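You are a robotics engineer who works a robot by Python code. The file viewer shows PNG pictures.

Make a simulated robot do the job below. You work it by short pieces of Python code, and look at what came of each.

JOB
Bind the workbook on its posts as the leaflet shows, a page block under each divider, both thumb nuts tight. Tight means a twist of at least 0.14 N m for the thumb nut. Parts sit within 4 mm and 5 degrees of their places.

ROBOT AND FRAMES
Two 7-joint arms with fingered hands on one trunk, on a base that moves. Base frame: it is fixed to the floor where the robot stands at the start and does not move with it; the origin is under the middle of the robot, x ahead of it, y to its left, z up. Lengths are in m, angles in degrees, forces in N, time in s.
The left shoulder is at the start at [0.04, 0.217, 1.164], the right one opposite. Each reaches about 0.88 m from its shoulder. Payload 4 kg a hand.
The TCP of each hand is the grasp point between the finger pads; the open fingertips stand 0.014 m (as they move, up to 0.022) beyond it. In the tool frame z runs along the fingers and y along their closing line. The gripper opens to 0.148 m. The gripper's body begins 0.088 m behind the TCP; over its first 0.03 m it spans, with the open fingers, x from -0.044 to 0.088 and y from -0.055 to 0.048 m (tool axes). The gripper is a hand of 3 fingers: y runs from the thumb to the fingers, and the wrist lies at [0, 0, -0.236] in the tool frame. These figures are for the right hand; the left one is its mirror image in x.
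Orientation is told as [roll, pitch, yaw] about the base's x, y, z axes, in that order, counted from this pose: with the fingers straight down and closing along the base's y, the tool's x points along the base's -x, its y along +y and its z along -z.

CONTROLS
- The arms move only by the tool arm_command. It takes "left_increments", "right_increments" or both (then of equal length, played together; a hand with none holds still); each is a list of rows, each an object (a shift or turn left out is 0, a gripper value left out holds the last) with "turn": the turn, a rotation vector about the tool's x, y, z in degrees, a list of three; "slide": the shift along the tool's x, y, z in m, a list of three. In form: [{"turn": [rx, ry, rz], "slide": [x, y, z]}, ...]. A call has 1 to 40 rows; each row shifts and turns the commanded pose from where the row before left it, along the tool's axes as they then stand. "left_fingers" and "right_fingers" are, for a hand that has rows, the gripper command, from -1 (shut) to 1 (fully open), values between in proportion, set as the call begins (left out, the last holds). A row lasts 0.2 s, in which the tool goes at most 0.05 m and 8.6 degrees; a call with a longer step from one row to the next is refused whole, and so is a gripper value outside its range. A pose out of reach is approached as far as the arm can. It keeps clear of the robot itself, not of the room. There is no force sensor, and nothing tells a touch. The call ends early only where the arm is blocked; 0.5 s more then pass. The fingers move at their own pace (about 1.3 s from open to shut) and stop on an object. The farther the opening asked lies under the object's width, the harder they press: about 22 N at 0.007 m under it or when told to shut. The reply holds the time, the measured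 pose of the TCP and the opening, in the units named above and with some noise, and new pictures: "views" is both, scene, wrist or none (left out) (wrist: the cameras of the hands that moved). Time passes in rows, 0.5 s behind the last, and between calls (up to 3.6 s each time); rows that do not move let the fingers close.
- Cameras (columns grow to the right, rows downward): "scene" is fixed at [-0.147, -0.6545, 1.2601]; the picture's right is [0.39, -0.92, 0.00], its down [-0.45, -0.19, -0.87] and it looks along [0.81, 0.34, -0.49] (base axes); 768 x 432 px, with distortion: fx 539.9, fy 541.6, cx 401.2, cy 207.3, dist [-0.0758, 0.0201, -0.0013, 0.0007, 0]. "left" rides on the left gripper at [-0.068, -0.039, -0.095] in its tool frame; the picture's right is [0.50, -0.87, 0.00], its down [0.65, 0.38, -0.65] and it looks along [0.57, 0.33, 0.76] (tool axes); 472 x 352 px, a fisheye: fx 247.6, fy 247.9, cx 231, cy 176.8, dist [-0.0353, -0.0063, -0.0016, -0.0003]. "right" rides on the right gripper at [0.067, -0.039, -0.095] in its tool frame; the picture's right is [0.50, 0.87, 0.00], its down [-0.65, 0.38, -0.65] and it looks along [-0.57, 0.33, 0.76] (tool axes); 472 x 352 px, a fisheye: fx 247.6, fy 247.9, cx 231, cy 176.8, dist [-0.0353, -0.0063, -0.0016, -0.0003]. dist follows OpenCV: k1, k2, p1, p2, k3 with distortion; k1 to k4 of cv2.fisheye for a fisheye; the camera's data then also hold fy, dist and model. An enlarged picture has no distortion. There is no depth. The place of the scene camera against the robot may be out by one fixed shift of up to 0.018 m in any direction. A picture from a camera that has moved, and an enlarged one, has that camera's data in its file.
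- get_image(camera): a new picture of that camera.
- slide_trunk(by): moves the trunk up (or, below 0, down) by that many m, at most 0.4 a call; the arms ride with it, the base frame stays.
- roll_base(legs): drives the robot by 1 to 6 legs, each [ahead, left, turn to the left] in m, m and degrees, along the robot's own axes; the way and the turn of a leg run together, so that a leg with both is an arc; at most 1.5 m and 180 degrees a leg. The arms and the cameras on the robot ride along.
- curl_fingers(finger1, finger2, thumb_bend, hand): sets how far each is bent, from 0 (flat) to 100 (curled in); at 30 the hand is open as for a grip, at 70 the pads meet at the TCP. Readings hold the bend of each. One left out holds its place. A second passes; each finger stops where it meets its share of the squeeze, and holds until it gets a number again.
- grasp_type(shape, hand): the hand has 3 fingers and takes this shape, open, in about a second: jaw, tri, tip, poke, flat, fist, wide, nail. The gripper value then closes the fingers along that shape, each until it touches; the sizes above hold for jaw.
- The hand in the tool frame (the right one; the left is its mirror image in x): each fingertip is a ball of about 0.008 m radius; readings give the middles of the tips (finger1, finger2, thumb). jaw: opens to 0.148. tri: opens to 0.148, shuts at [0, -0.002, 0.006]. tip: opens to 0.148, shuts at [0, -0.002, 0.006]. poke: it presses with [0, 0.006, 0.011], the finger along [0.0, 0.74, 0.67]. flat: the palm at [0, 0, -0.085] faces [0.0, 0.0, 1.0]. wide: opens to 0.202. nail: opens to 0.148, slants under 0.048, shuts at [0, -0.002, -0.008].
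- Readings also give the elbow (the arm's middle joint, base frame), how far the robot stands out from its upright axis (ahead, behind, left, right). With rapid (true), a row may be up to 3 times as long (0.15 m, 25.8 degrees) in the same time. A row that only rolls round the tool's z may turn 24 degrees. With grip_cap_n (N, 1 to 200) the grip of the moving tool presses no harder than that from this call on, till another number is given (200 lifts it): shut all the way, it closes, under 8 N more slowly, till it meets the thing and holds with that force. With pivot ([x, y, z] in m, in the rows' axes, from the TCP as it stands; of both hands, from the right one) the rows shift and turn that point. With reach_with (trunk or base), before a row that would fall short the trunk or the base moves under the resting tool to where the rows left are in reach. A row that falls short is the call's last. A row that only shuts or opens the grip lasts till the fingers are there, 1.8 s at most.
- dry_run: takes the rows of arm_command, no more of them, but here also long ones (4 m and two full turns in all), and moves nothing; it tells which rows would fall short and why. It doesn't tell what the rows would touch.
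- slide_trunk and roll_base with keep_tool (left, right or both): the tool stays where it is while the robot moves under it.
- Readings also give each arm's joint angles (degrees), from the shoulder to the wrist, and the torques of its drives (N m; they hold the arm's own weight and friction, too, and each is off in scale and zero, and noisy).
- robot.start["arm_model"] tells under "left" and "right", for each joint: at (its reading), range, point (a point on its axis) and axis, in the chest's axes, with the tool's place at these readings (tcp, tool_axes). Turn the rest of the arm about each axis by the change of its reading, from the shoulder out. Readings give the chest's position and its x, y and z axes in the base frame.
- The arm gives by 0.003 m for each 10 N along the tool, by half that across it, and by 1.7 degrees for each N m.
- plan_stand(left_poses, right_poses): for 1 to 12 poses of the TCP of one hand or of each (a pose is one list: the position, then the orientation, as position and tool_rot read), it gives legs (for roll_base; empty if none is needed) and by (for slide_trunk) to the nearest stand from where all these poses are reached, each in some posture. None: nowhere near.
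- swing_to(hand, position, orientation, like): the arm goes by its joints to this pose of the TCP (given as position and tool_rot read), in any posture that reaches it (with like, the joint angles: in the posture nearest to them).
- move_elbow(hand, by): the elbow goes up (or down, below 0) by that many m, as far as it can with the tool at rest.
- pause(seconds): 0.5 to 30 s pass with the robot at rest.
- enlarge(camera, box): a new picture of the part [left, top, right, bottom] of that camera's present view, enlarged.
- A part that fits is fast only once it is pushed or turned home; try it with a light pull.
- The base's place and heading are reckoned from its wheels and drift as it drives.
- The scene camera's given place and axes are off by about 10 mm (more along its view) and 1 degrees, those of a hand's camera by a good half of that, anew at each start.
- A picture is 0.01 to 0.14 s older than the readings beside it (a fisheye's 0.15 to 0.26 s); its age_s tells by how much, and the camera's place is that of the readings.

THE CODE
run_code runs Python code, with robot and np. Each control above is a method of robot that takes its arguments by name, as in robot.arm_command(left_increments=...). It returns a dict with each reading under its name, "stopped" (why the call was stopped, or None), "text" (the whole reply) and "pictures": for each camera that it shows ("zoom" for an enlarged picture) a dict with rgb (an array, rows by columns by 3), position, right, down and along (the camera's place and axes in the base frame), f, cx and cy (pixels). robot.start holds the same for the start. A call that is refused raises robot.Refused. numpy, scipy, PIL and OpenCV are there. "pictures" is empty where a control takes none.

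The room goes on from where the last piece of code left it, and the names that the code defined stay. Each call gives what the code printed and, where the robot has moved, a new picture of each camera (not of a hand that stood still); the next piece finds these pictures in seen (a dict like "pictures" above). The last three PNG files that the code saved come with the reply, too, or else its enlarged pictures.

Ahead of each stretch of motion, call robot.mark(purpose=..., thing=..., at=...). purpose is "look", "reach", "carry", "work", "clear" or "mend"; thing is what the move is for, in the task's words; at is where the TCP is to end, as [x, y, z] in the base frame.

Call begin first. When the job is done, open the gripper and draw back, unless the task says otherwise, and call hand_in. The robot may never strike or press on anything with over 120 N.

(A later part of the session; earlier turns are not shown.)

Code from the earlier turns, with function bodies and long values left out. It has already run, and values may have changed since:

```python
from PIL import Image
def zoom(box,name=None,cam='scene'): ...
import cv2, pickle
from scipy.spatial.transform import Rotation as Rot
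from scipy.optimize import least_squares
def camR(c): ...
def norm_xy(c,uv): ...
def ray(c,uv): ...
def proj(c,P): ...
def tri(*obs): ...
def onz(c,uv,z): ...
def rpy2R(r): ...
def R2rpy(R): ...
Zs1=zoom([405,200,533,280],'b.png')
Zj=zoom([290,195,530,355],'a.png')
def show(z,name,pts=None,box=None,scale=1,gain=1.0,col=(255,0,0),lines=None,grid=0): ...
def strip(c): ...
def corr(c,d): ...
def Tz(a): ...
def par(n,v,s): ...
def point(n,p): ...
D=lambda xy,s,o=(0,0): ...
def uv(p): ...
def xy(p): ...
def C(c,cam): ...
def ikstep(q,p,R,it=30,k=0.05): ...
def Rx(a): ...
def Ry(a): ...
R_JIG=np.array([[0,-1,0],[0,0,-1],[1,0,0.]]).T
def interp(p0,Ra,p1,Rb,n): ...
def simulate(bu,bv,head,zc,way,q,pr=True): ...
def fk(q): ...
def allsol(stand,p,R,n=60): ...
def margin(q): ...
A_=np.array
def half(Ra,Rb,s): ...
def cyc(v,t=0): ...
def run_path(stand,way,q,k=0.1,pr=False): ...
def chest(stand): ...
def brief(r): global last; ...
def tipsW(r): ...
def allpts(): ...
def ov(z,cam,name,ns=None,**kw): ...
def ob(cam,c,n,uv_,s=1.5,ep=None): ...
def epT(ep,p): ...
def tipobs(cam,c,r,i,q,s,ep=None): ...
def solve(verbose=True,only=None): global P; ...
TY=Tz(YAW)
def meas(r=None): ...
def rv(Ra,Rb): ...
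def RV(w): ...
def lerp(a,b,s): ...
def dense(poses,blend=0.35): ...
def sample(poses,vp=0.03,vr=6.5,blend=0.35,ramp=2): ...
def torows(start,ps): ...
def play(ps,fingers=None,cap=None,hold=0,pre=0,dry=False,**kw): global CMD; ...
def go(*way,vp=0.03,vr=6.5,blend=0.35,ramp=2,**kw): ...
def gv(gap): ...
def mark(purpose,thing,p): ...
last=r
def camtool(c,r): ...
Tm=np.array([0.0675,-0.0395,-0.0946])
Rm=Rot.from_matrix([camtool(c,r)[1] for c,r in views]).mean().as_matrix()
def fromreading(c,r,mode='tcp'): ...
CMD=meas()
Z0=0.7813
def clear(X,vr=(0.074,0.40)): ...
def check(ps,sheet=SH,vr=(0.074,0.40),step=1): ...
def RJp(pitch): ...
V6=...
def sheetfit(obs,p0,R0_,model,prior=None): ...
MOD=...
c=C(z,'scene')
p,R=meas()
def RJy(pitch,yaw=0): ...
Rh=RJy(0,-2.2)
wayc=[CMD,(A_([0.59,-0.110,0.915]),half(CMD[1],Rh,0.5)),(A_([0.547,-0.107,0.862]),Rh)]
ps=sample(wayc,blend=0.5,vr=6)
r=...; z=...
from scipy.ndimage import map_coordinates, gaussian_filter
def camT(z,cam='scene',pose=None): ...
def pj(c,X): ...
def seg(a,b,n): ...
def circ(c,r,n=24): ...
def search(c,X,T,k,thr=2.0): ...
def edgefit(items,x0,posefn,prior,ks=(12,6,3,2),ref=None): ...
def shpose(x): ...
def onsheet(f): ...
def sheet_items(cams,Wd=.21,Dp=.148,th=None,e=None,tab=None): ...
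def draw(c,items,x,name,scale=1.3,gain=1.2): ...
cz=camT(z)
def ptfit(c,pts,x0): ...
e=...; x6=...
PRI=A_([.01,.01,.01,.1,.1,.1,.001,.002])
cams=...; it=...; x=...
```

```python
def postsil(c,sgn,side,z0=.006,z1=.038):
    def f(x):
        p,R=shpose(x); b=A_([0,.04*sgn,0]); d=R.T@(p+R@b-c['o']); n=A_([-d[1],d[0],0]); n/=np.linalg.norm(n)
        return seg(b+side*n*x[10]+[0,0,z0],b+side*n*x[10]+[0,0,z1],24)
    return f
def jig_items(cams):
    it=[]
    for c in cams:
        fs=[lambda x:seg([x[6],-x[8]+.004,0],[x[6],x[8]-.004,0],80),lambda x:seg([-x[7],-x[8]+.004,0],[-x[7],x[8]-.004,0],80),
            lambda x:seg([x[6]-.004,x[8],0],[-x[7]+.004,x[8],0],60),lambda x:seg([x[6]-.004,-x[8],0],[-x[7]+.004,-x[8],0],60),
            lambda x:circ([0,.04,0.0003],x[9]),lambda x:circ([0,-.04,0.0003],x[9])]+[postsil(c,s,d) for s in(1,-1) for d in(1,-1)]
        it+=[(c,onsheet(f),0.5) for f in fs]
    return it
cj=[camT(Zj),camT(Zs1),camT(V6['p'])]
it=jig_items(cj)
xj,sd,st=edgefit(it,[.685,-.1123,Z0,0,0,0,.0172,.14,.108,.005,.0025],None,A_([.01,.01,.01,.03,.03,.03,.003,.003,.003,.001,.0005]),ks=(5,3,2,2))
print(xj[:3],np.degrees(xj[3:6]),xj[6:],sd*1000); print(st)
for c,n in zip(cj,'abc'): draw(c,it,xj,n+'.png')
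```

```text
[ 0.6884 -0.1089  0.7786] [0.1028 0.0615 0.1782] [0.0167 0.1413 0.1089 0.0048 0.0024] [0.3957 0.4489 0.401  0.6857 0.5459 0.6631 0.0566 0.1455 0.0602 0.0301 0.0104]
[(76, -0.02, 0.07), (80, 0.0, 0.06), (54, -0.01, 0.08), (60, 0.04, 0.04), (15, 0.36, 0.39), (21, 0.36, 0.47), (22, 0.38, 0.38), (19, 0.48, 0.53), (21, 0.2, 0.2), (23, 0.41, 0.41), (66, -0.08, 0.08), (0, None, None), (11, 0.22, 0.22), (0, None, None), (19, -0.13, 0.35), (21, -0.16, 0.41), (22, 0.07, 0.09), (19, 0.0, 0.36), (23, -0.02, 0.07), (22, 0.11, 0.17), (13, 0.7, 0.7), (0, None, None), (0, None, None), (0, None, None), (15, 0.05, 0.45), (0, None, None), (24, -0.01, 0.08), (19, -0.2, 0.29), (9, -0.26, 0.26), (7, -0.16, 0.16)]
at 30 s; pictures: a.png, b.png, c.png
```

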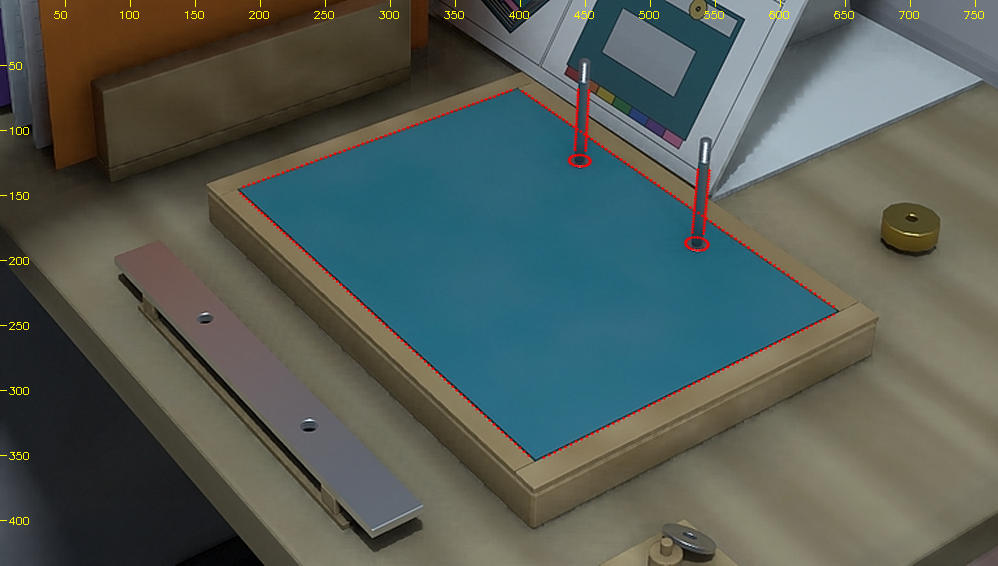

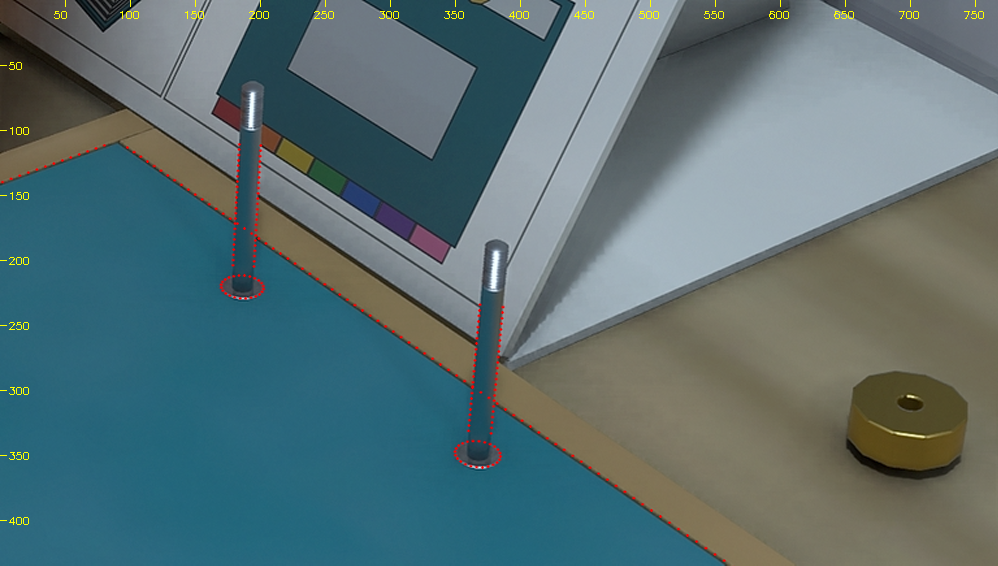

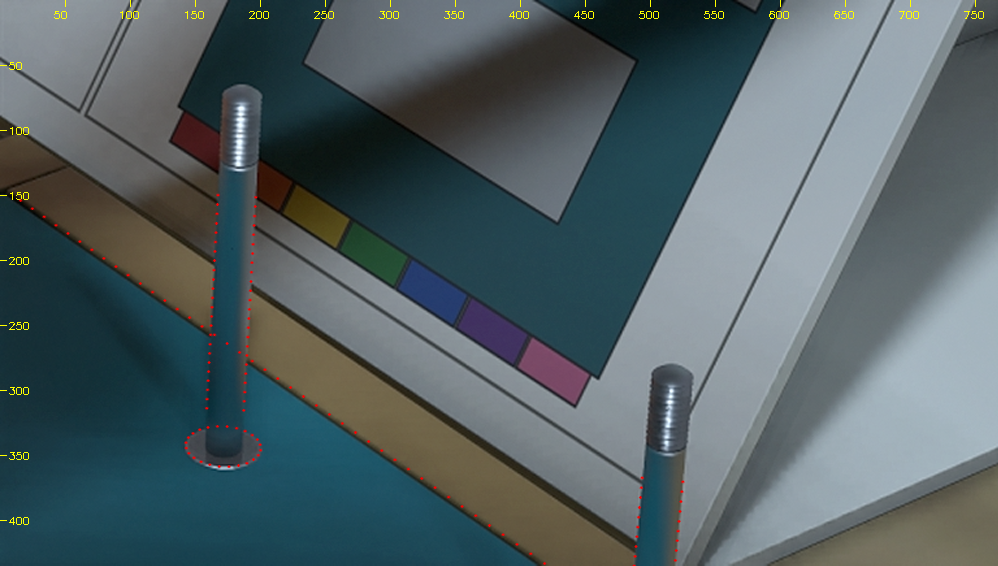

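```python
xs=x.copy()
H7=[zoom(b,cam='right') for b in([250,0,370,110],[190,20,300,130],[150,190,240,280],[340,20,472,200],[250,190,350,290])]
S7=cams
def handcam(z,pose): 
    c=camT(z,'right',pose); c['o0']=c['o'].copy(); c['R0']=c['R'].copy(); return c
hc=[handcam(z,CMD) for z in H7]
def moved(c,d):
    """points as seen by camera moved by d, expressed for the unmoved camera"""
    Rd=RV(d[3:6]); return lambda X:c['o']+(X-c['o']-d[:3])@Rd, lambda T:T@Rd
def viahand(c,fn,sl):
    def g(x):
        X,T=fn(x); a,b=moved(c,x[sl]); return a(X),b(T)
    return g
def sub(fn,sl): return lambda x:fn(x[sl])
def sheet_hand(Wd=.21,Dp=.148):
    w=Wd/2
    return dict(far=lambda x:seg([x[7],-w+.004,0],[x[7],.055,0],70),
      right=lambda x:seg([x[7]-.004,-w,0],[x[7]-Dp+.004,-w,0],50),
      left=lambda x:seg([x[7]-Dp+.05,w,0],[x[7]-Dp+.003,w,0],24),
      nearR=lambda x:seg([x[7]-Dp,-w+.002,-x[6]],[x[7]-Dp,-.02,-x[6]],60),
      nearL=lambda x:seg([x[7]-Dp,w-.002,-x[6]],[x[7]-Dp,.035,-x[6]],40))
sS,sJ,sH=slice(0,8),slice(8,19),slice(19,25)
X0=np.r_[xs,xj,np.zeros(6)]
def jig_hand(c):
    fs=[lambda x:seg([x[6],-x[8]+.004,0],[x[6],-.01,0],50),lambda x:seg([-x[7],-x[8]+.004,0],[-x[7],-.07,0],30),lambda x:seg([-x[7],-.03,0],[-x[7],.015,0],30),
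        lambda x:seg([x[6]-.004,-x[8],0],[-x[7]+.004,-x[8],0],80),lambda x:circ([0,-.04,0.0003],x[9]),postsil(c,-1,1,.004,.02),postsil(c,-1,-1,.004,.02)]
    return [onsheet(f) for f in fs]
hit=[(c,viahand(c,sub(onsheet(f),sS),sH),0.7) for c in hc for f in sheet_hand().values()]+[(c,viahand(c,sub(f,sJ),sH),0.7) for c in hc for f in jig_hand(c)]
ims=[draw(c,hit,X0,None,scale=1.5) for c in hc]
Image.fromarray(np.hstack(ims[:2])).save('a.png'); Image.fromarray(np.hstack(ims[2:4])).save('b.png'); Image.fromarray(ims[4]).save('c.png'); print([c['f'] for c in hc])
```

```text
[585.7, 804.1, 1142.7, 205.1, 938.8]
at 30 s; pictures: a.png, b.png, c.png
```

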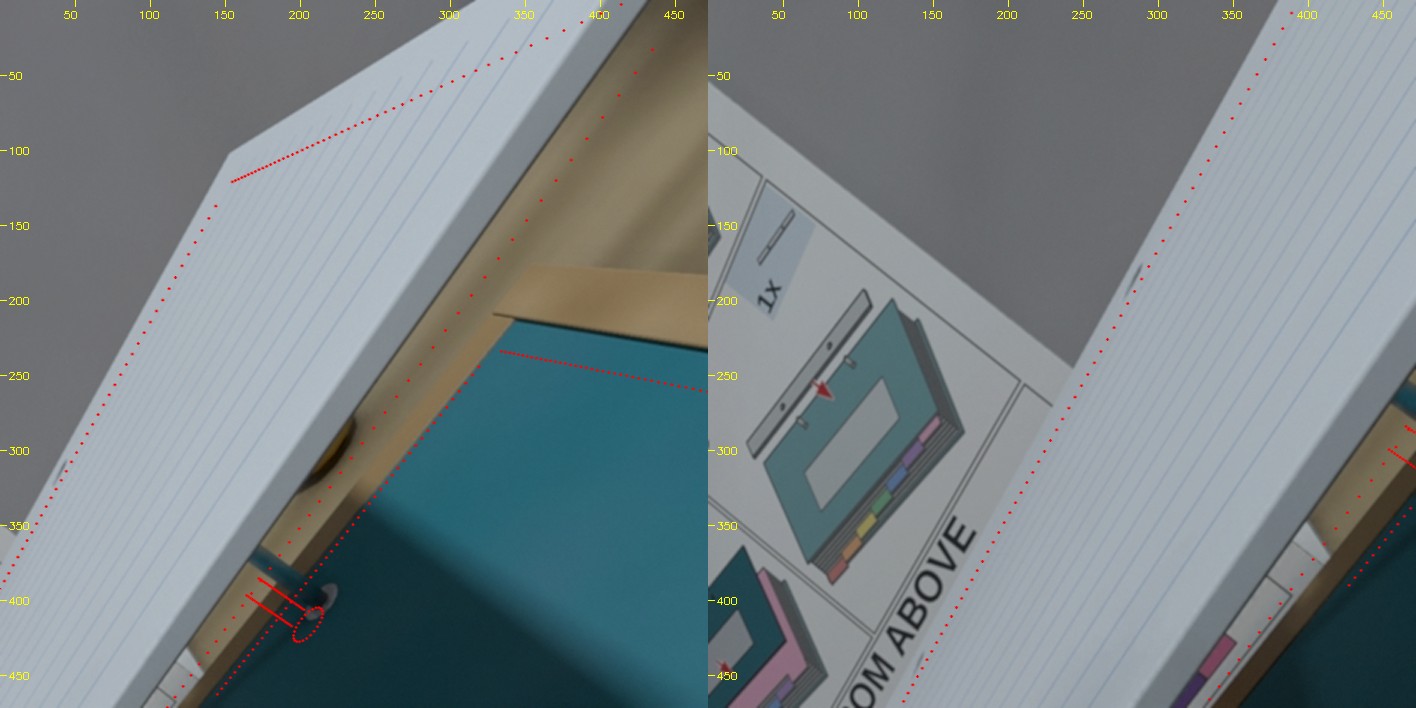

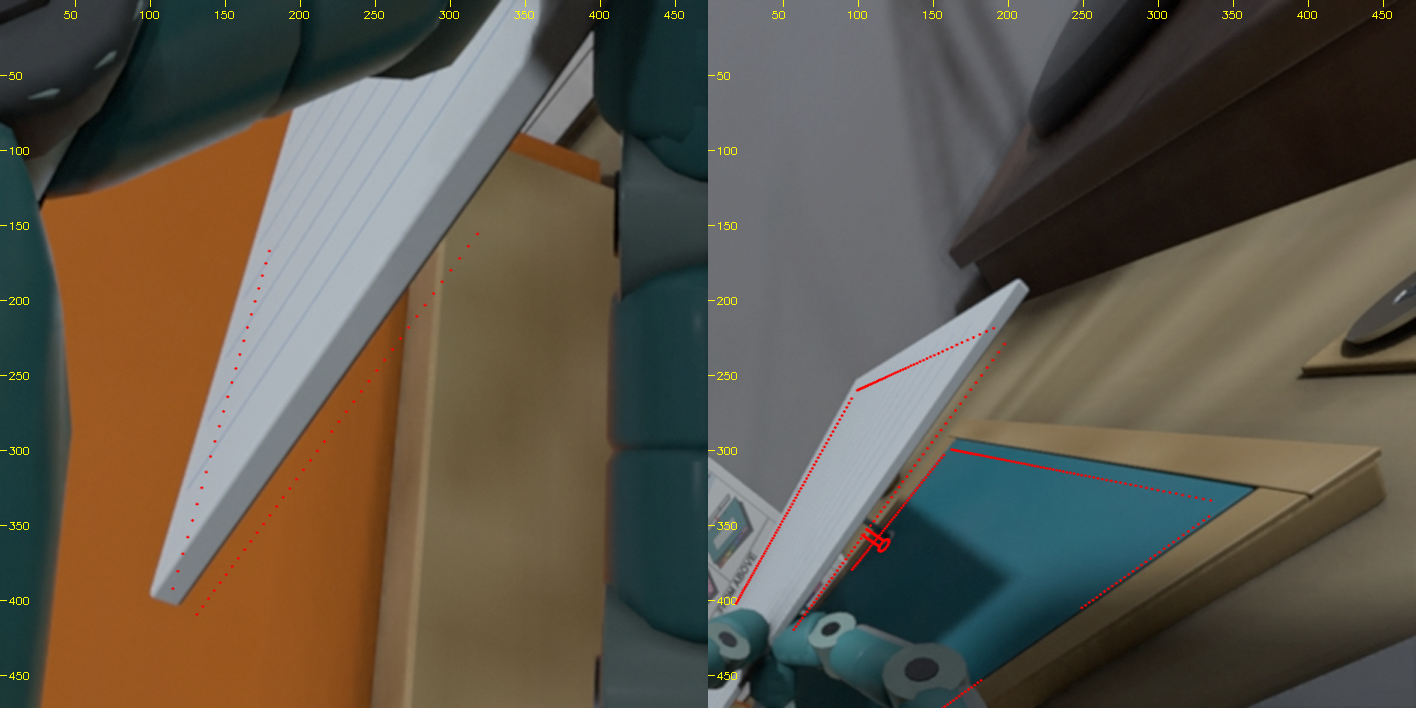

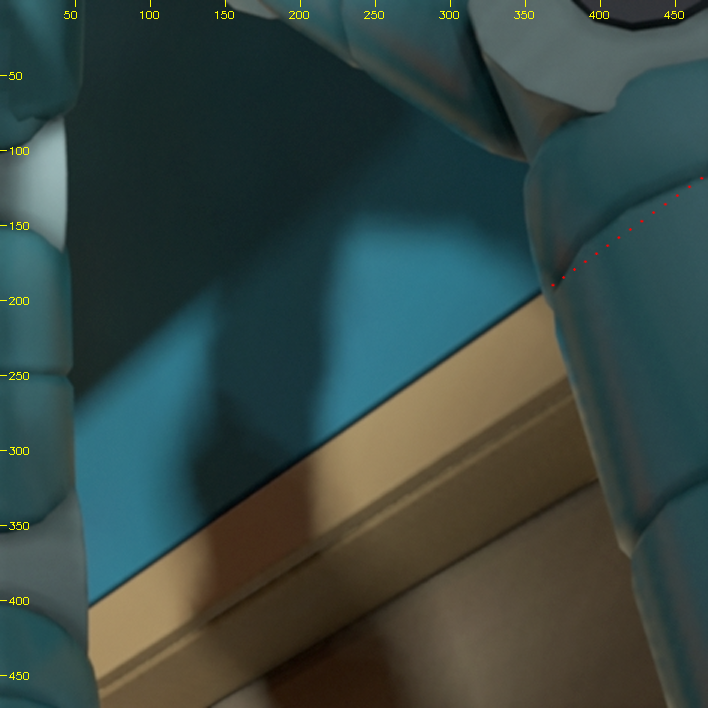

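```python
def W_(x,sl,m): p,R=shpose(x[sl]); return p+R@A_(m)
def f(d):
    x=np.r_[xs,xj,d]; out=[]
    for c,sl,m,q in[(hc[0],sS,[.012,-.105,0],(229,153)),(hc[0],sJ,[.0165,-.1085,0],(514,318)),(hc[0],sJ,[0,-.04,0],(322,601)),(hc[1],sS,[0,-.04,0],(425,279)),(hc[1],sS,[0,.04,0],(211,663)),(hc[2],sS,[-.136,.105,0],(150,596)),(hc[3],sS,[-.136,-.105,0],(311,279)),(hc[3],sJ,[-.141,-.1085,0],(549,487))]:
        out.append(pj(c,moved(c,d)[0](W_(x,sl,m)))-D(q,1.5))
    return np.concatenate(out)
s=least_squares(f,np.zeros(6),x_scale=.001); print(s.x,s.fun)
X0[sH]=s.x
sit=[(c,sub(fn,sS),s_) for c,fn,s_ in sheet_items(S7)]; jit=[(c,sub(fn,sJ),s_) for c,fn,s_ in jig_items(cj)]
hit2=[i for i in hit if i[0] is not hc[4]]
PR=np.r_[PRI,[.01,.01,.01,.03,.03,.03,.003,.003,.003,.001,.0005],[.02]*3,[.05]*3]
X1,sd,st=edgefit(sit+jit+hit2,X0,None,PR,ks=(5,3,2,2))
print('sheet',X1[:3],np.degrees(X1[3:6]),X1[6:8]); print('jig',X1[8:11],np.degrees(X1[11:14]),X1[14:19]); print('cam',X1[19:22],np.degrees(X1[22:])); print(sd*1000)
print(st[len(sit):len(sit)+len(jit)]); print(st[len(sit)+len(jit):])
ims=[draw(c,hit,X1,None,scale=1.5) for c in hc]
Image.fromarray(np.hstack(ims[:2])).save('a.png'); Image.fromarray(np.hstack(ims[2:4])).save('b.png')
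```

```text
[ 0.0017  0.0025 -0.0047  0.0069 -0.0079  0.0095] [ 4.9784 -6.4527 -2.8287  0.3714 -1.9202  2.2015  1.7918  1.4621  1.9283  1.6775 -0.5066  1.2959 -1.5823  0.2953 -3.2432 -2.4074]
sheet [ 0.6828 -0.101   0.8542] [-1.2929  4.4848  0.0383] [0.0028 0.0122]
jig [ 0.6886 -0.1087  0.7783] [0.2584 0.0601 0.2252] [0.0168 0.1413 0.1086 0.0049 0.0024]
cam [ 0.0041  0.0016 -0.0057] [ 0.4621 -0.2834  0.8333]
[0.229  0.2579 0.1838 0.2457 0.3571 0.3116 0.0679 0.0495 0.2347 0.264  0.2337 0.4799 0.503  0.434  0.0498 0.0967 0.0608 0.0288 0.0107 0.1533 0.2435
 0.2326 0.4024 0.3529 0.7901]
[(73, 0.02, 0.08), (80, -0.07, 0.07), (48, -0.1, 0.1), (59, 0.08, 0.08), (20, 0.21, 0.45), (17, 0.09, 0.24), (24, 0.32, 0.32), (17, 0.48, 0.53), (23, 0.27, 0.27), (22, 0.48, 0.49), (63, 0.03, 0.23), (0, None, None), (12, 0.1, 0.1), (0, None, None), (19, -0.08, 0.31), (17, -0.21, 0.36), (21, 0.04, 0.05), (18, -0.09, 0.4), (22, 0.01, 0.08), (19, 0.16, 0.19), (4, -0.17, 0.17), (0, None, None), (0, None, None), (0, None, None), (14, 0.18, 0.51), (0, None, None), (24, -0.12, 0.13), (17, -0.39, 0.39), (6, -0.15, 0.18), (7, -0.07, 0.14)]
[(32, 0.13, 0.31), (11, -0.49, 0.6), (0, None, None), (32, -0.1, 0.15), (0, None, None), (42, -0.36, 0.48), (0, None, None), (0, None, None), (14, -0.08, 0.1), (0, None, None), (0, None, None), (0, None, None), (19, 0.22, 0.36), (0, None, None), (38, -0.06, 0.06), (51, -0.39, 0.39), (34, -0.39, 0.58), (0, None, None), (47, -0.48, 0.52), (0, None, None), (16, -0.16, 0.45), (0, None, None), (0, None, None), (20, -0.65, 0.65), (12, -0.22, 0.95), (0, None, None), (0, None, None), (3, -1.13, 1.13), (0, None, None), (0, None, None), (0, None, None), (0, None, None), (0, None, None), (0, None, None), (0, None, None), (0, None, None), (0, None, None), (0, None, None), (0,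 None, None), (0, None, None), (0, None, None), (32, -0.07, 0.36), (27, 0.45, 0.45), (4, -0.35, 0.35), (79, 0.11, 0.11), (16, 0.01, 0.64), (15, -1.37, 1.37), (22, -0.63, 0.63)]
at 30 s; pictures: a.png, b.png
```

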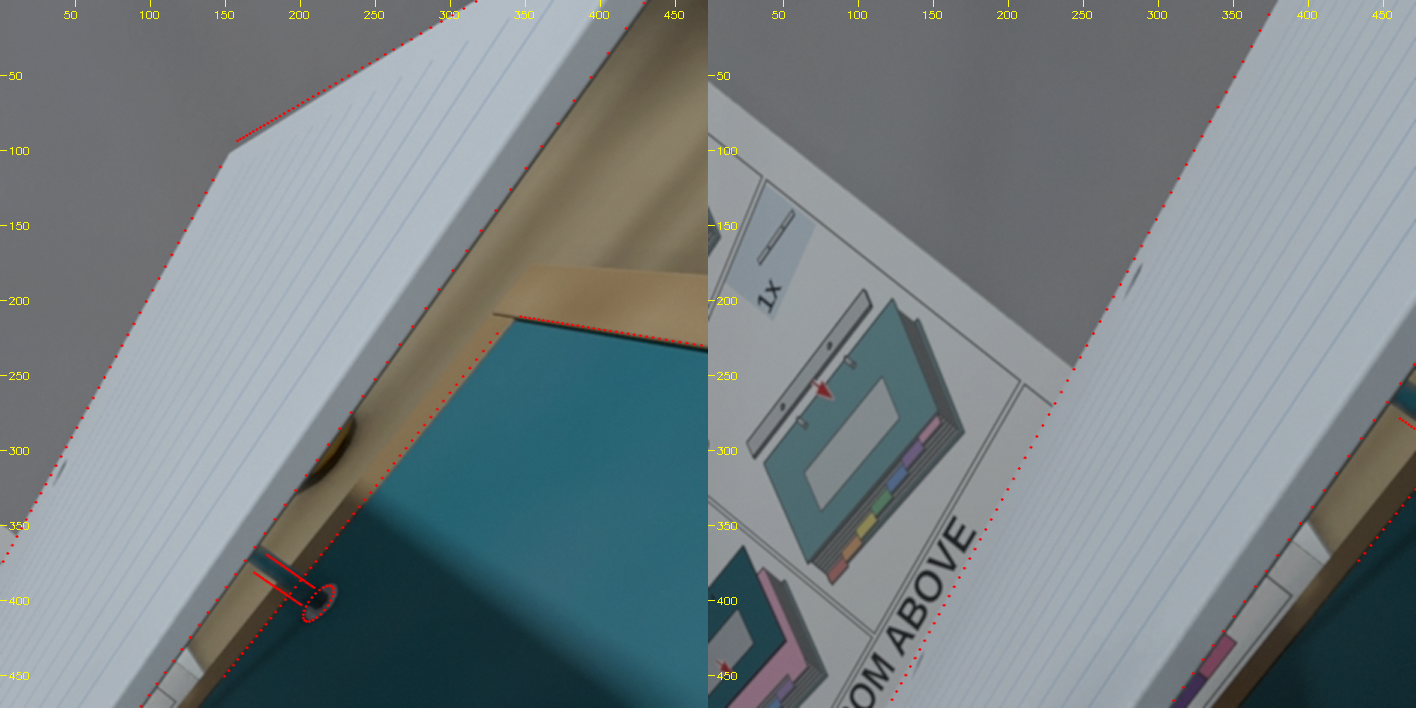

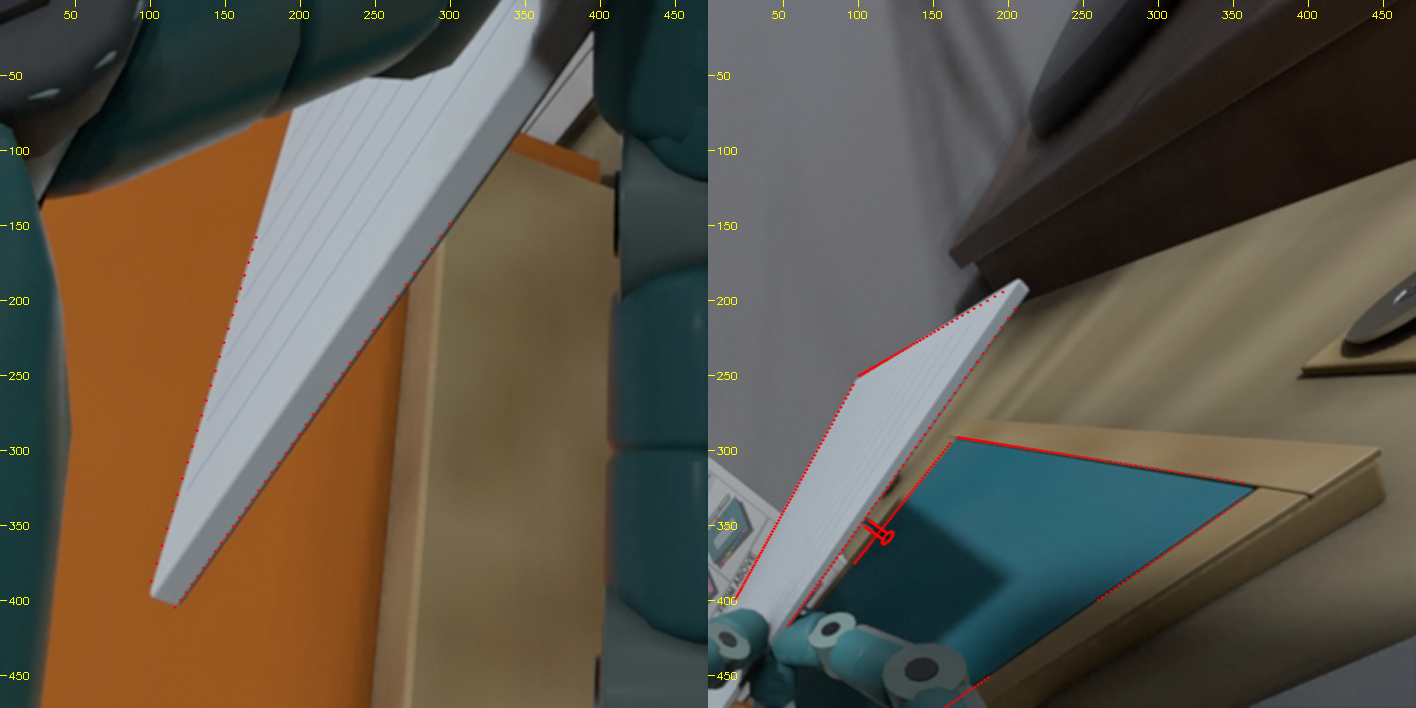

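```python
def sheet_scene2():
    # x: pose6, th, e, w, D, rh
    return dict(far=lambda x:seg([x[7],-x[8]+.004,0],[x[7],x[8]-.004,0],70),
      left=lambda x:seg([x[7]-.003,x[8],0],[x[7]-.03,x[8],0],14),
      right=lambda x:seg([x[7]-.004,-x[8],-x[6]],[x[7]-x[9]+.004,-x[8],-x[6]],60),
      rightT=lambda x:seg([x[7]-.004,-x[8],0],[x[7]-x[9]+.004,-x[8],0],30),
      near=lambda x:seg([x[7]-x[9],-x[8]+.004,-x[6]],[x[7]-x[9],-.03,-x[6]],36),
      hA=lambda x:circ([0,.04,0],x[10],40),hB=lambda x:circ([0,-.04,0],x[10],40))
def sheet_hand2():
    return dict(far=lambda x:seg([x[7],-x[8]+.004,0],[x[7],.055,0],70),
      right=lambda x:seg([x[7]-.004,-x[8],0],[x[7]-x[9]+.004,-x[8],0],50),
      left=lambda x:seg([x[7]-x[9]+.05,x[8],0],[x[7]-x[9]+.003,x[8],0],24),
      nearR=lambda x:seg([x[7]-x[9],-x[8]+.002,-x[6]],[x[7]-x[9],-.02,-x[6]],60),
      nearL=lambda x:seg([x[7]-x[9],x[8]-.002,-x[6]],[x[7]-x[9],.035,-x[6]],40))
S7b=S7+[camT(zoom([420,190,480,224]))]
it=[(c,onsheet(f),0.3) for c in S7b for k,f in sheet_scene2().items() if k!='rightT']
PRS=np.r_[PRI,.003,.004,.0005]
x2,sd,st=edgefit(it,np.r_[xs,.105,.148,.00325],None,PRS,ks=(3,2,2)); print(x2[:3],np.degrees(x2[3:6]),x2[6:]*1000,sd*1000); print(st)
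sS,sH=slice(0,11),slice(11,17)
it2=[(c,sub(fn,sS),s_) for c,fn,s_ in it]+[(c,viahand(c,sub(onsheet(f),sS),sH),0.5) for c in hc[:4] for f in sheet_hand2().values()]
x3,sd,st=edgefit(it2,np.r_[x2,X1[19:]],None,np.r_[PRS,[.02]*3,[.05]*3],ks=(8,5,3,2)); print(x3[:3],np.degrees(x3[3:6]),x3[6:11]*1000,x3[11:14],np.degrees(x3[14:]),sd*1000); print(st[len(it):])
hitj=[(c,viahand(c,sub(f,slice(17,28)),sH),0.7) for c in hc for f in jig_hand(c)]
ims=[draw(c,it2+hitj,np.r_[x3,xj],None,scale=1.5) for c in hc]
Image.fromarray(np.hstack(ims[:2])).save('a.png'); Image.fromarray(np.hstack(ims[2:4])).save('b.png')
```

```text
[ 0.6831 -0.1007  0.8539] [-1.2014  4.6519  0.1657] [  2.6943  12.3187 105.0401 148.7444   3.1679] [1.0428 1.1618 0.8734 1.5678 1.7303 2.0376 0.0898 0.0609 0.0789 0.5694 0.0119]
[(64, -0.15, 0.15), (8, 0.03, 0.04), (4, -0.43, 0.43), (0, None, None), (38, 0.07, 0.12), (33, 0.07, 0.12), (28, -0.07, 0.08), (0, None, None), (57, 0.02, 0.08), (36, -0.0, 0.01), (0, None, None), (37, 0.03, 0.09), (38, 0.17, 0.17), (0, None, None), (0, None, None), (0, None, None), (21, 0.11, 0.27), (22, -0.15, 0.35)]
[ 0.684  -0.0998  0.8532] [-1.1223  4.7482  0.2677] [  2.8067  12.3686 104.9604 149.184    3.1692] [ 0.0018  0.0072 -0.0042] [ 0.069   0.1349 -0.2738] [0.7405 0.8242 0.6204 1.1    1.2116 1.4341 0.0685 0.0446 0.0715 0.4128 0.0104 0.5145 0.4666 0.4927 1.3577 0.7231 2.0781]
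[(38, -0.03, 0.04), (33, -0.09, 0.09), (0, None, None), (34, 0.01, 0.11), (0, None, None), (56, 0.06, 0.06), (0, None, None), (0, None, None), (15, -0.0, 0.1), (0, None, None), (0, None, None), (0, None, None), (24, 0.01, 0.03), (0, None, None), (40, 0.01, 0.04), (46, -0.38, 0.38), (37, 0.36, 0.36), (0, None, None), (44, -0.46, 0.47), (0, None, None)]
at 30 s; pictures: a.png, b.png
```

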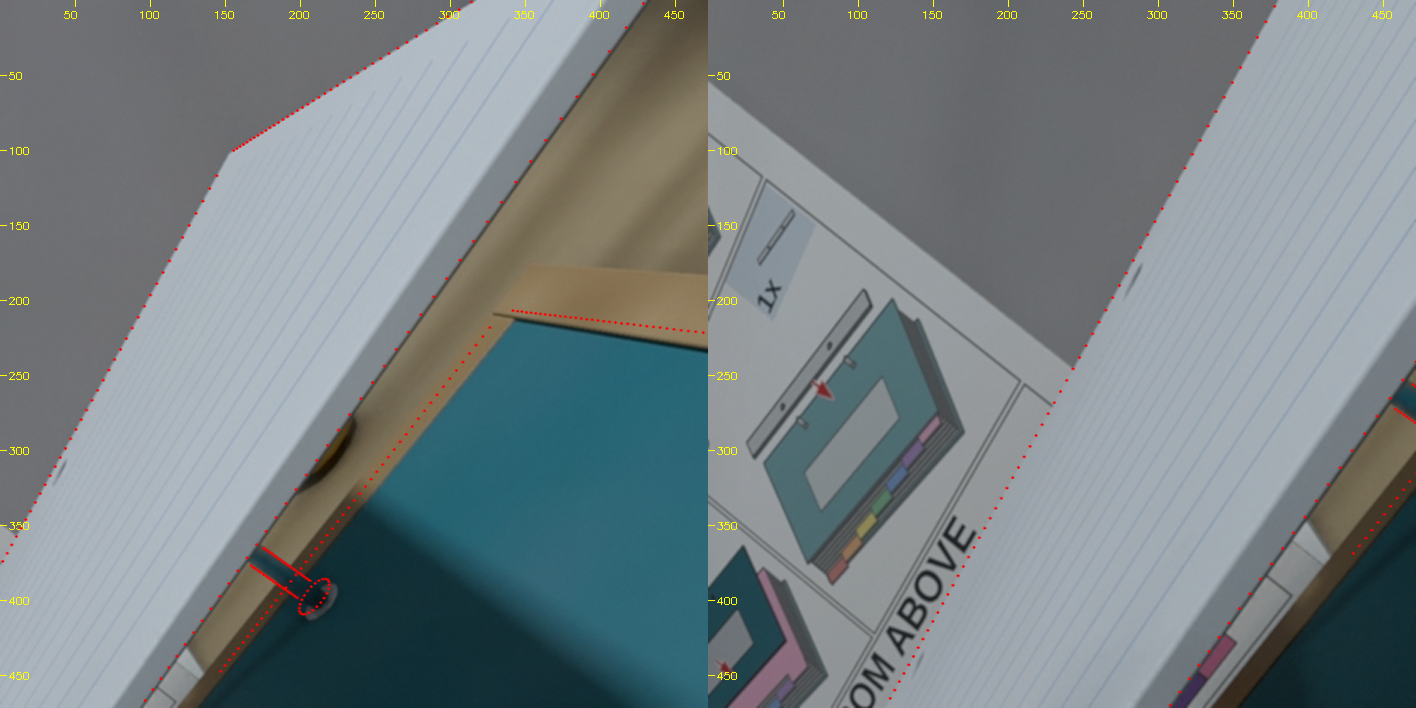

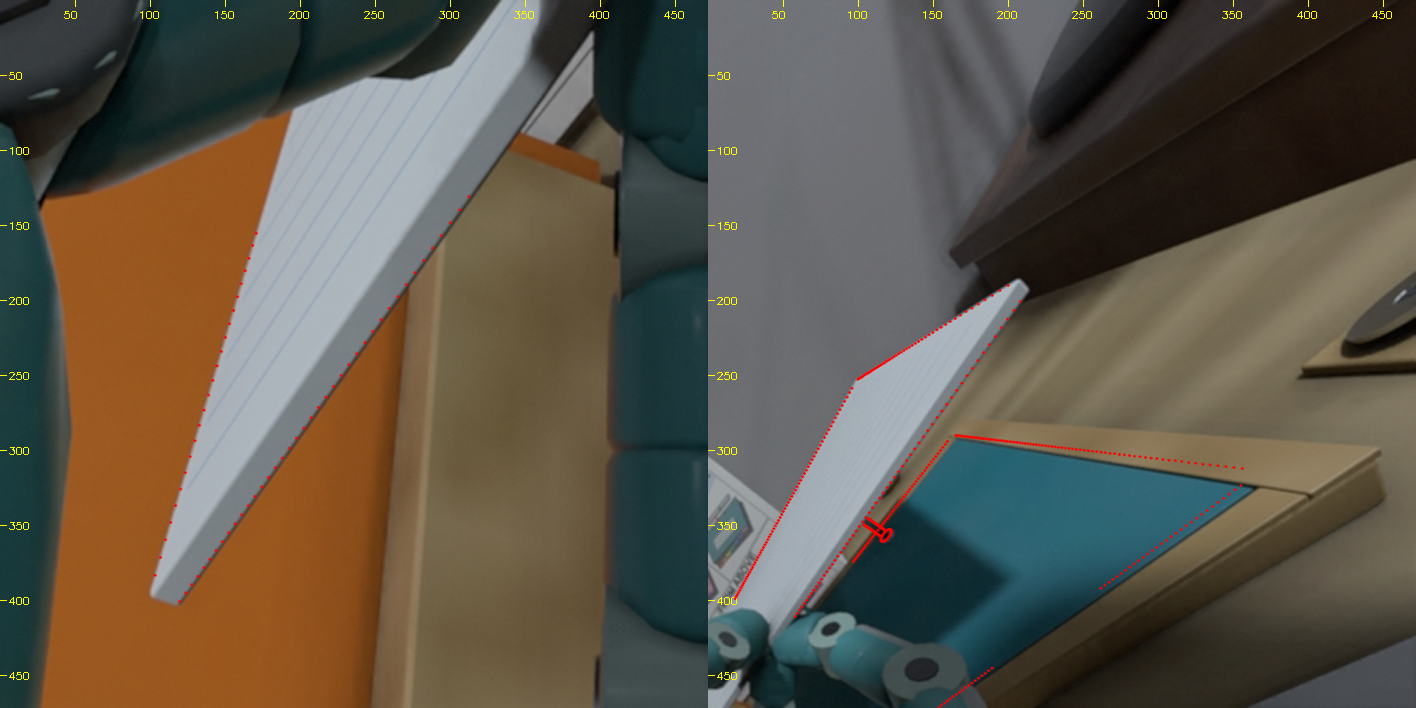

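```python
sJ=slice(17,28)
jit=[(c,sub(fn,sJ),s_) for c,fn,s_ in jig_items(cj)]
hitj=[(c,viahand(c,sub(f,sJ),sH),1.0) for c in hc[:4] for f in jig_hand(c)]
for pD in(.00005,.002):
    x0=np.r_[x3,xj]; ref=x0.copy(); ref[8:10]=[.105,.148]
    PR=np.r_[PRI,.00005,pD,.0005,[.02]*3,[.05]*3,[.01,.01,.01,.03,.03,.03,.003,.003,.003,.001,.0005]]
    X2,sd,st=edgefit(it2+jit+hitj,x0,None,PR,ks=(6,5,4,3,2),ref=ref)
    print('sheet',X2[:3],np.degrees(X2[3:6]),X2[6:11]*1000); print('jig',X2[17:20],np.degrees(X2[20:23]),X2[23:]*1000); print('cam',X2[11:14],np.degrees(X2[14:17])); print('rel',X2[17:20]-X2[:3])
    print([s for s in st if s[0]>0])
ims=[draw(c,it2+hitj,X2,None,scale=1.5) for c in hc]
Image.fromarray(np.hstack(ims[:2])).save('a.png'); Image.fromarray(np.hstack(ims[2:4])).save('b.png')
zp=zoom([300,65,345,110],cam='right'); cp=handcam(zp,CMD); draw(cp,[(cp,viahand(cp,sub(f,sJ),sH),1.0) for f in jig_hand(cp)],X2,'c.png',scale=1.5,gain=2);
```

```text
sheet [ 0.6834 -0.1003  0.8536] [-1.1669  4.6624  0.2086] [  2.7211  12.3374 104.972  148.8559   3.1685]
jig [ 0.6892 -0.108   0.7778] [0.257  0.0703 0.2568] [ 16.7984 141.5507 108.7363   4.8702   2.3969]
cam [ 0.004   0.0027 -0.0053] [ 0.4512 -0.0873  0.6614]
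rel [ 0.0058 -0.0076 -0.0759]
[(64, -0.13, 0.13), (9, 0.01, 0.03), (4, -0.26, 0.26), (38, 0.1, 0.12), (36, 0.05, 0.14), (27, -0.07, 0.07), (58, 0.04, 0.11), (36, 0.01, 0.01), (39, 0.02, 0.1), (32, 0.2, 0.21), (22, 0.12, 0.32), (23, -0.14, 0.37), (34, 0.05, 0.25), (20, -0.82, 0.82), (34, -0.06, 0.12), (44, -0.29, 0.37), (14, -0.01, 0.03), (18, 0.23, 0.28), (40, -0.03, 0.04), (54, -0.37, 0.37), (38, -0.01, 0.33), (47, -0.42, 0.48), (71, 0.02, 0.06), (80, -0.05, 0.05), (52, -0.07, 0.09), (58, 0.05, 0.09), (18, 0.28, 0.37), (21, 0.2, 0.22), (24, 0.34, 0.34), (17, 0.47, 0.52), (22, 0.2, 0.2), (23, 0.44, 0.44), (66, 0.01, 0.14), (9, 0.24, 0.24), (17, -0.13, 0.34), (21, -0.24, 0.41), (23, 0.09, 0.09), (19, -0.1, 0.39), (24, -0.03, 0.1), (22, 0.14, 0.24), (5, -0.45, 0.45), (15, 0.18, 0.49), (21, -0.03, 0.08), (18, -0.28, 0.38), (9, -0.26, 0.26), (6, -0.15, 0.15), (14, 0.49, 0.49), (24, -0.28, 0.28), (9, 0.25, 0.65), (1, -2.2, 2.2), (4, -3.31, 3.31), (9, 0.29, 0.29), (31, 0.35, 0.36), (14, 1.63, 1.63), (6, 0.46, 0.46), (71, 0.12, 0.17), (12, 0.26, 0.66), (15, -1.5, 1.5), (19, -0.86, 0.86)]
sheet [ 0.6835 -0.1002  0.8535] [-1.1456  4.6971  0.2389] [  2.742   12.3458 104.9475 148.9735   3.1638]
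jig [ 0.6893 -0.1078  0.7776] [0.2562 0.0695 0.2654] [ 16.7649 141.6133 108.7786   4.8497   2.4015]
cam [ 0.0038  0.0032 -0.0052] [ 0.4312 -0.046   0.5946]
rel [ 0.0058 -0.0076 -0.0759]
[(62, -0.14, 0.14), (9, 0.03, 0.07), (3, -0.28, 0.28), (39, 0.09, 0.16), (34, 0.05, 0.11), (27, -0.08, 0.08), (58, 0.03, 0.1), (36, 0.01, 0.02), (37, 0.01, 0.1), (32, 0.19, 0.19), (22, 0.18, 0.25), (23, -0.13, 0.39), (33, 0.09, 0.21), (20, -0.98, 0.98), (35, -0.04, 0.09), (48, -0.22, 0.3), (14, -0.01, 0.04), (16, 0.27, 0.3), (38, -0.03, 0.04), (57, -0.35, 0.35), (42, -0.01, 0.31), (47, -0.44, 0.49), (72, 0.01, 0.06), (80, -0.04, 0.04), (55, -0.05, 0.09), (58, 0.06, 0.1), (18, 0.29, 0.38), (21, 0.16, 0.25), (24, 0.35, 0.35), (17, 0.48, 0.54), (23, 0.2, 0.2), (22, 0.44, 0.45), (66, 0.0, 0.13), (8, 0.34, 0.34), (17, -0.07, 0.4), (21, -0.24, 0.39), (23, 0.1, 0.1), (20, -0.04, 0.42), (24, -0.05, 0.1), (19, 0.1, 0.23), (5, -0.09, 0.39), (13, 0.19, 0.36), (22, -0.02, 0.1), (18, -0.32, 0.37), (9, -0.29, 0.29), (8, -0.17, 0.17), (12, 0.89, 0.89), (21, -0.18, 0.22), (6, 0.32, 0.67), (1, -2.91, 2.91), (5, 0.62, 0.62), (32, 0.42, 0.42), (17, 0.77, 0.77), (4, 0.73, 0.73), (72, 0.09, 0.21), (14, 0.28, 0.64), (17, -1.54, 1.54), (20, -0.87, 0.87)]
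Traceback (most recent call last):
  File "code45", line 11, in <module>
    ims=[draw(c,it2+hitj,X2,None,scale=1.5) for c in hc]
         ~~~~^^^^^^^^^^^^^^^^^^^^^^^^^^^^^^
  File "code40", line 55, in draw
    pts=np.vstack([pj(c,fn(x)[0]) for cc,fn,s in items if cc is c])
ValueError: need at least one array to concatenate
at 30 s; pictures: none, as the robot has not moved
```

```python
zp=zoom([295,60,345,110],cam='right'); cp=handcam(zp,CMD)
itp=[(cp,viahand(cp,sub(f,sJ),sH),1.0) for f in jig_hand(cp)]+[(cp,viahand(cp,sub(onsheet(f),sS),sH),0.5) for f in sheet_hand2().values()]
draw(cp,itp,X2,'a.png',scale=2,gain=2)
zq=zoom([245,45,295,95],cam='right'); cq=handcam(zq,CMD)
itq=[(cq,viahand(cq,sub(onsheet(f),sS),sH),0.5) for f in list(sheet_hand2().values())+[lambda x:circ([0,-.04,0],.0032,12)]]
draw(cq,itq,X2,'b.png',scale=2,gain=1); print(cp['f'],cq['f'])
zr=zoom([250,105,300,155],cam='right'); cr=handcam(zr,CMD)
itr=[(cr,viahand(cr,sub(onsheet(f),sJ),sH),1.0) for f in[postsil(cr,1,1,.004,.05),postsil(cr,1,-1,.004,.05),lambda x:circ([0,.04,0.0003],x[9]),lambda x:seg([x[6],-.05,0],[x[6],.1,0],80)]]
draw(cr,itr,X2,'c.png',scale=2,gain=1.6);
```

```text
1668.8 1750.1
at 30 s; pictures: a.png, b.png, c.png
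```

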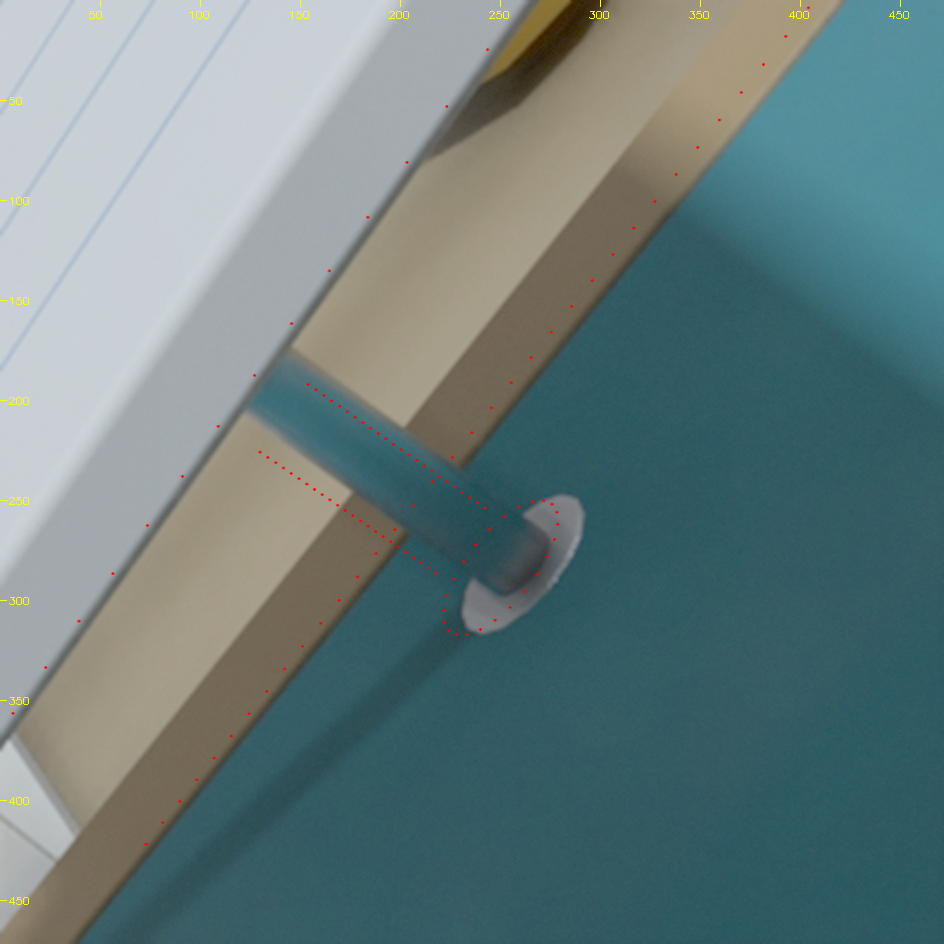

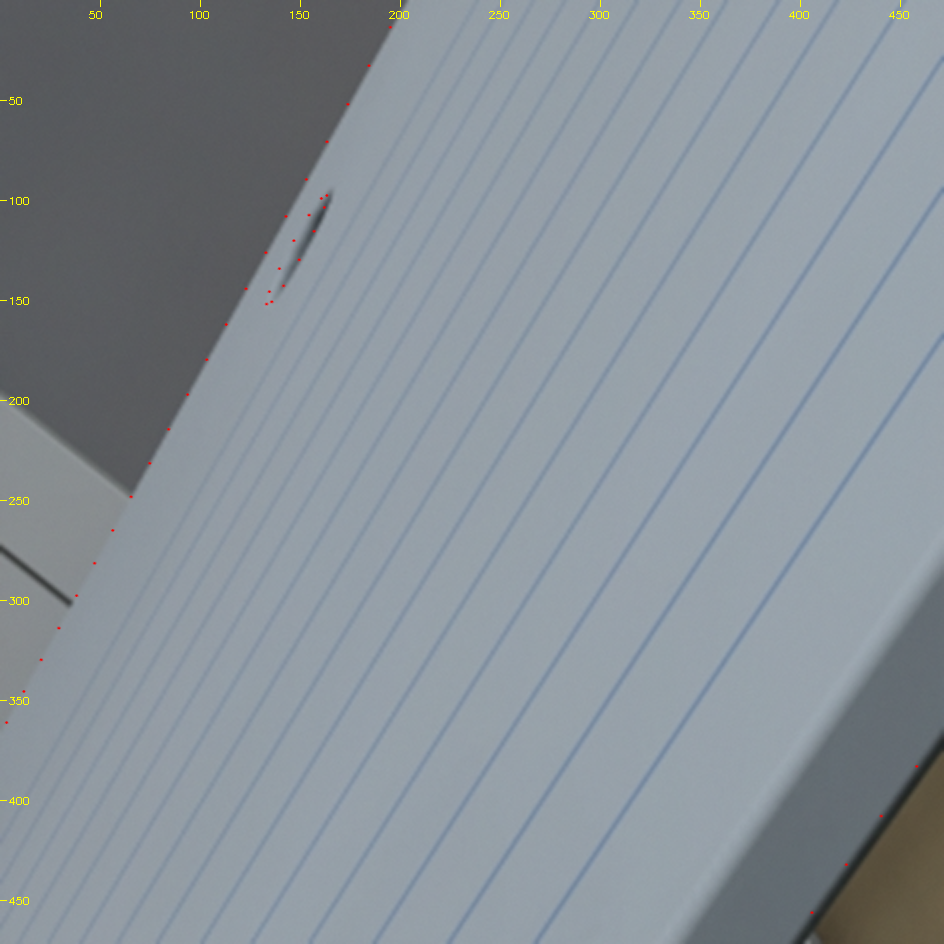

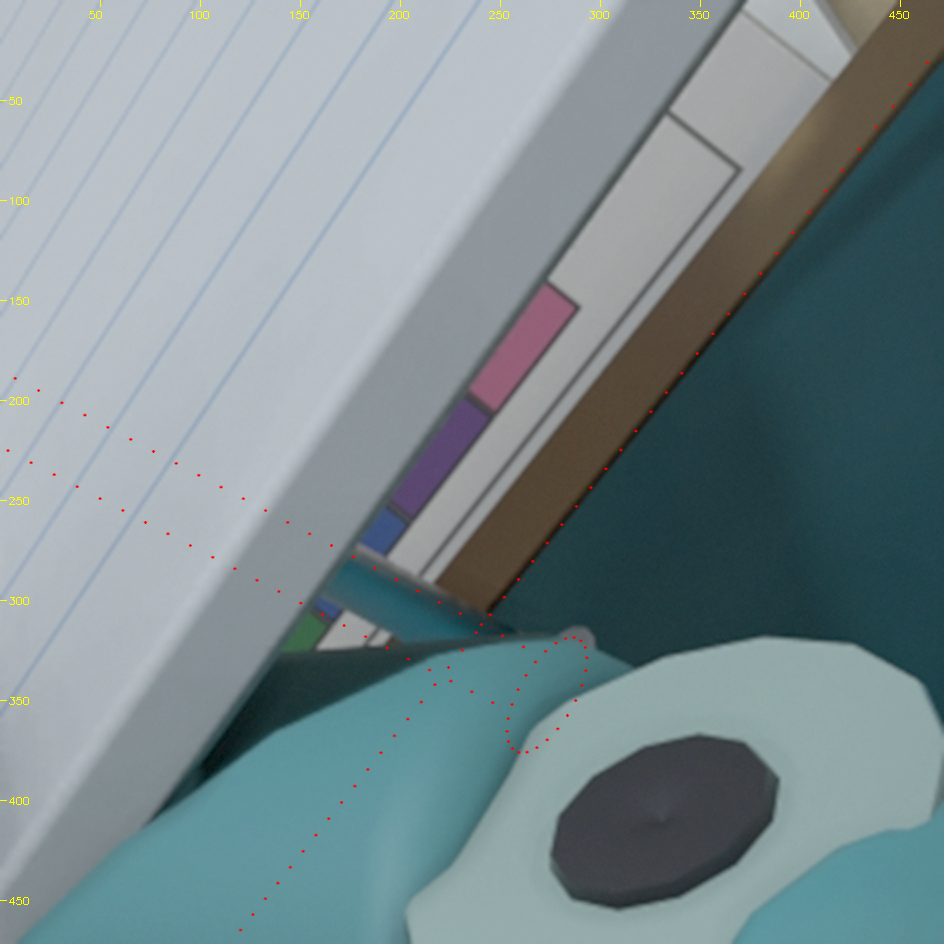

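```python
def warp_to(za,zb):
    """za resampled into zb's pixel grid"""
    s=za['f']/zb['f']; M=A_([[s,0,za['cx']-s*zb['cx']],[0,s,za['cy']-s*zb['cy']]])
    g=cv2.cvtColor(za['rgb'],cv2.COLOR_RGB2GRAY).astype(np.float32); H,Wd=zb['rgb'].shape[:2]
    if s>1.2: g=gaussian_filter(g,0.4*s)
    w=cv2.warpAffine(g,M,(Wd,H),flags=cv2.INTER_CUBIC|cv2.WARP_INVERSE_MAP); m=cv2.warpAffine(np.ones_like(g),M,(Wd,H),flags=cv2.INTER_NEAREST|cv2.WARP_INVERSE_MAP)
    return w,cv2.erode(m,np.ones((15,15)),borderValue=0)
def cmp(za,zb):
    w,m=warp_to(za,zb); g=cv2.cvtColor(zb['rgb'],cv2.COLOR_RGB2GRAY).astype(np.float32)
    p=cv2.goodFeaturesToTrack(w,60,0.02,10,mask=m.astype(np.uint8))
    nrm=lambda a:np.clip((a-gaussian_filter(a,12))*3+128,0,255).astype(np.uint8)
    q,ok,_=cv2.calcOpticalFlowPyrLK(nrm(w),nrm(g),p,None,winSize=(21,21),maxLevel=1)
    d=(q-p).reshape(-1,2)[ok.ravel()>0]; print('f',za['f'],zb['f'],'n',len(d),'median',np.median(d,0),'mad',np.median(np.abs(d-np.median(d,0)),0))
cmp(zp,H7[0]); cmp(zq,H7[1]); cmp(zr,H7[1]); cmp(H7[1],H7[0]); cmp(H7[0],H7[3]); cmp(zp,H7[3])
zp2=zoom([295,60,345,110],cam='right'); cmp(zp2,zp); zp3=zoom([300,62,352,114],cam='right'); cmp(zp3,zp); print(strip(zp),strip(zp2))
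s1=zoom([400,178,512,241]); s2=zoom([378,190,506,262]); s3=zoom([420,190,480,224]); cmp(s1,s2); cmp(s3,s2); cmp(s3,s1)
```

```text
f 1668.8 585.7 n 15 median [-0.1574 -0.2245] mad [0.1471 0.1358]
f 1750.1 804.1 n 5 median [-0.4438 -1.6428] mad [0.9088 1.5329]
f 1760.8 804.1 n 5 median [-0.3488 -0.1976] mad [0.1695 0.0741]
f 804.1 585.7 n 7 median [-0.0435 -0.0129] mad [0.1688 0.1148]
f 585.7 205.1 n 11 median [-0.2745  0.2981] mad [0.2    0.4977]
f 1668.8 205.1 n 4 median [ 1.3631 -1.633 ] mad [3.5057 4.6587]
f 1668.8 1668.8 n 31 median [-0.0031  0.0065] mad [0.0418 0.0572]
f 1574.4 1668.8 n 30 median [0.2925 0.4334] mad [0.1486 0.2022]
{'position': array([ 0.2954, -0.3788,  0.901 ]), 'right': array([-0.2816, -0.4142, -0.8655]), 'down': array([-0.1804,  0.9088, -0.3762]), 'along': array([ 0.9424,  0.0502, -0.3307]), 'f': 1668.8, 'cx': -454.4, 'cy': 946.5, 'age_s': 0.224} {'position': array([ 0.2954, -0.3788,  0.901 ]), 'right': array([-0.2816, -0.4142, -0.8655]), 'down': array([-0.1804,  0.9088, -0.3762]), 'along': array([ 0.9424,  0.0502, -0.3307]), 'f': 1668.8, 'cx': -454.4, 'cy': 946.5, 'age_s': 0.224}
f 3688.9 3231.0 n 36 median [-0.0752  0.0815] mad [0.0234 0.0205]
f 6889.4 3231.0 n 27 median [-0.2618 -0.3143] mad [0.0393 0.0477]
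f 6889.4 3688.9 n 28 median [-0.234  -0.4107] mad [0.0538 0.0596]
at 30 s; pictures: 115_zoom.png, 116_zoom.png, 117_zoom.png
```

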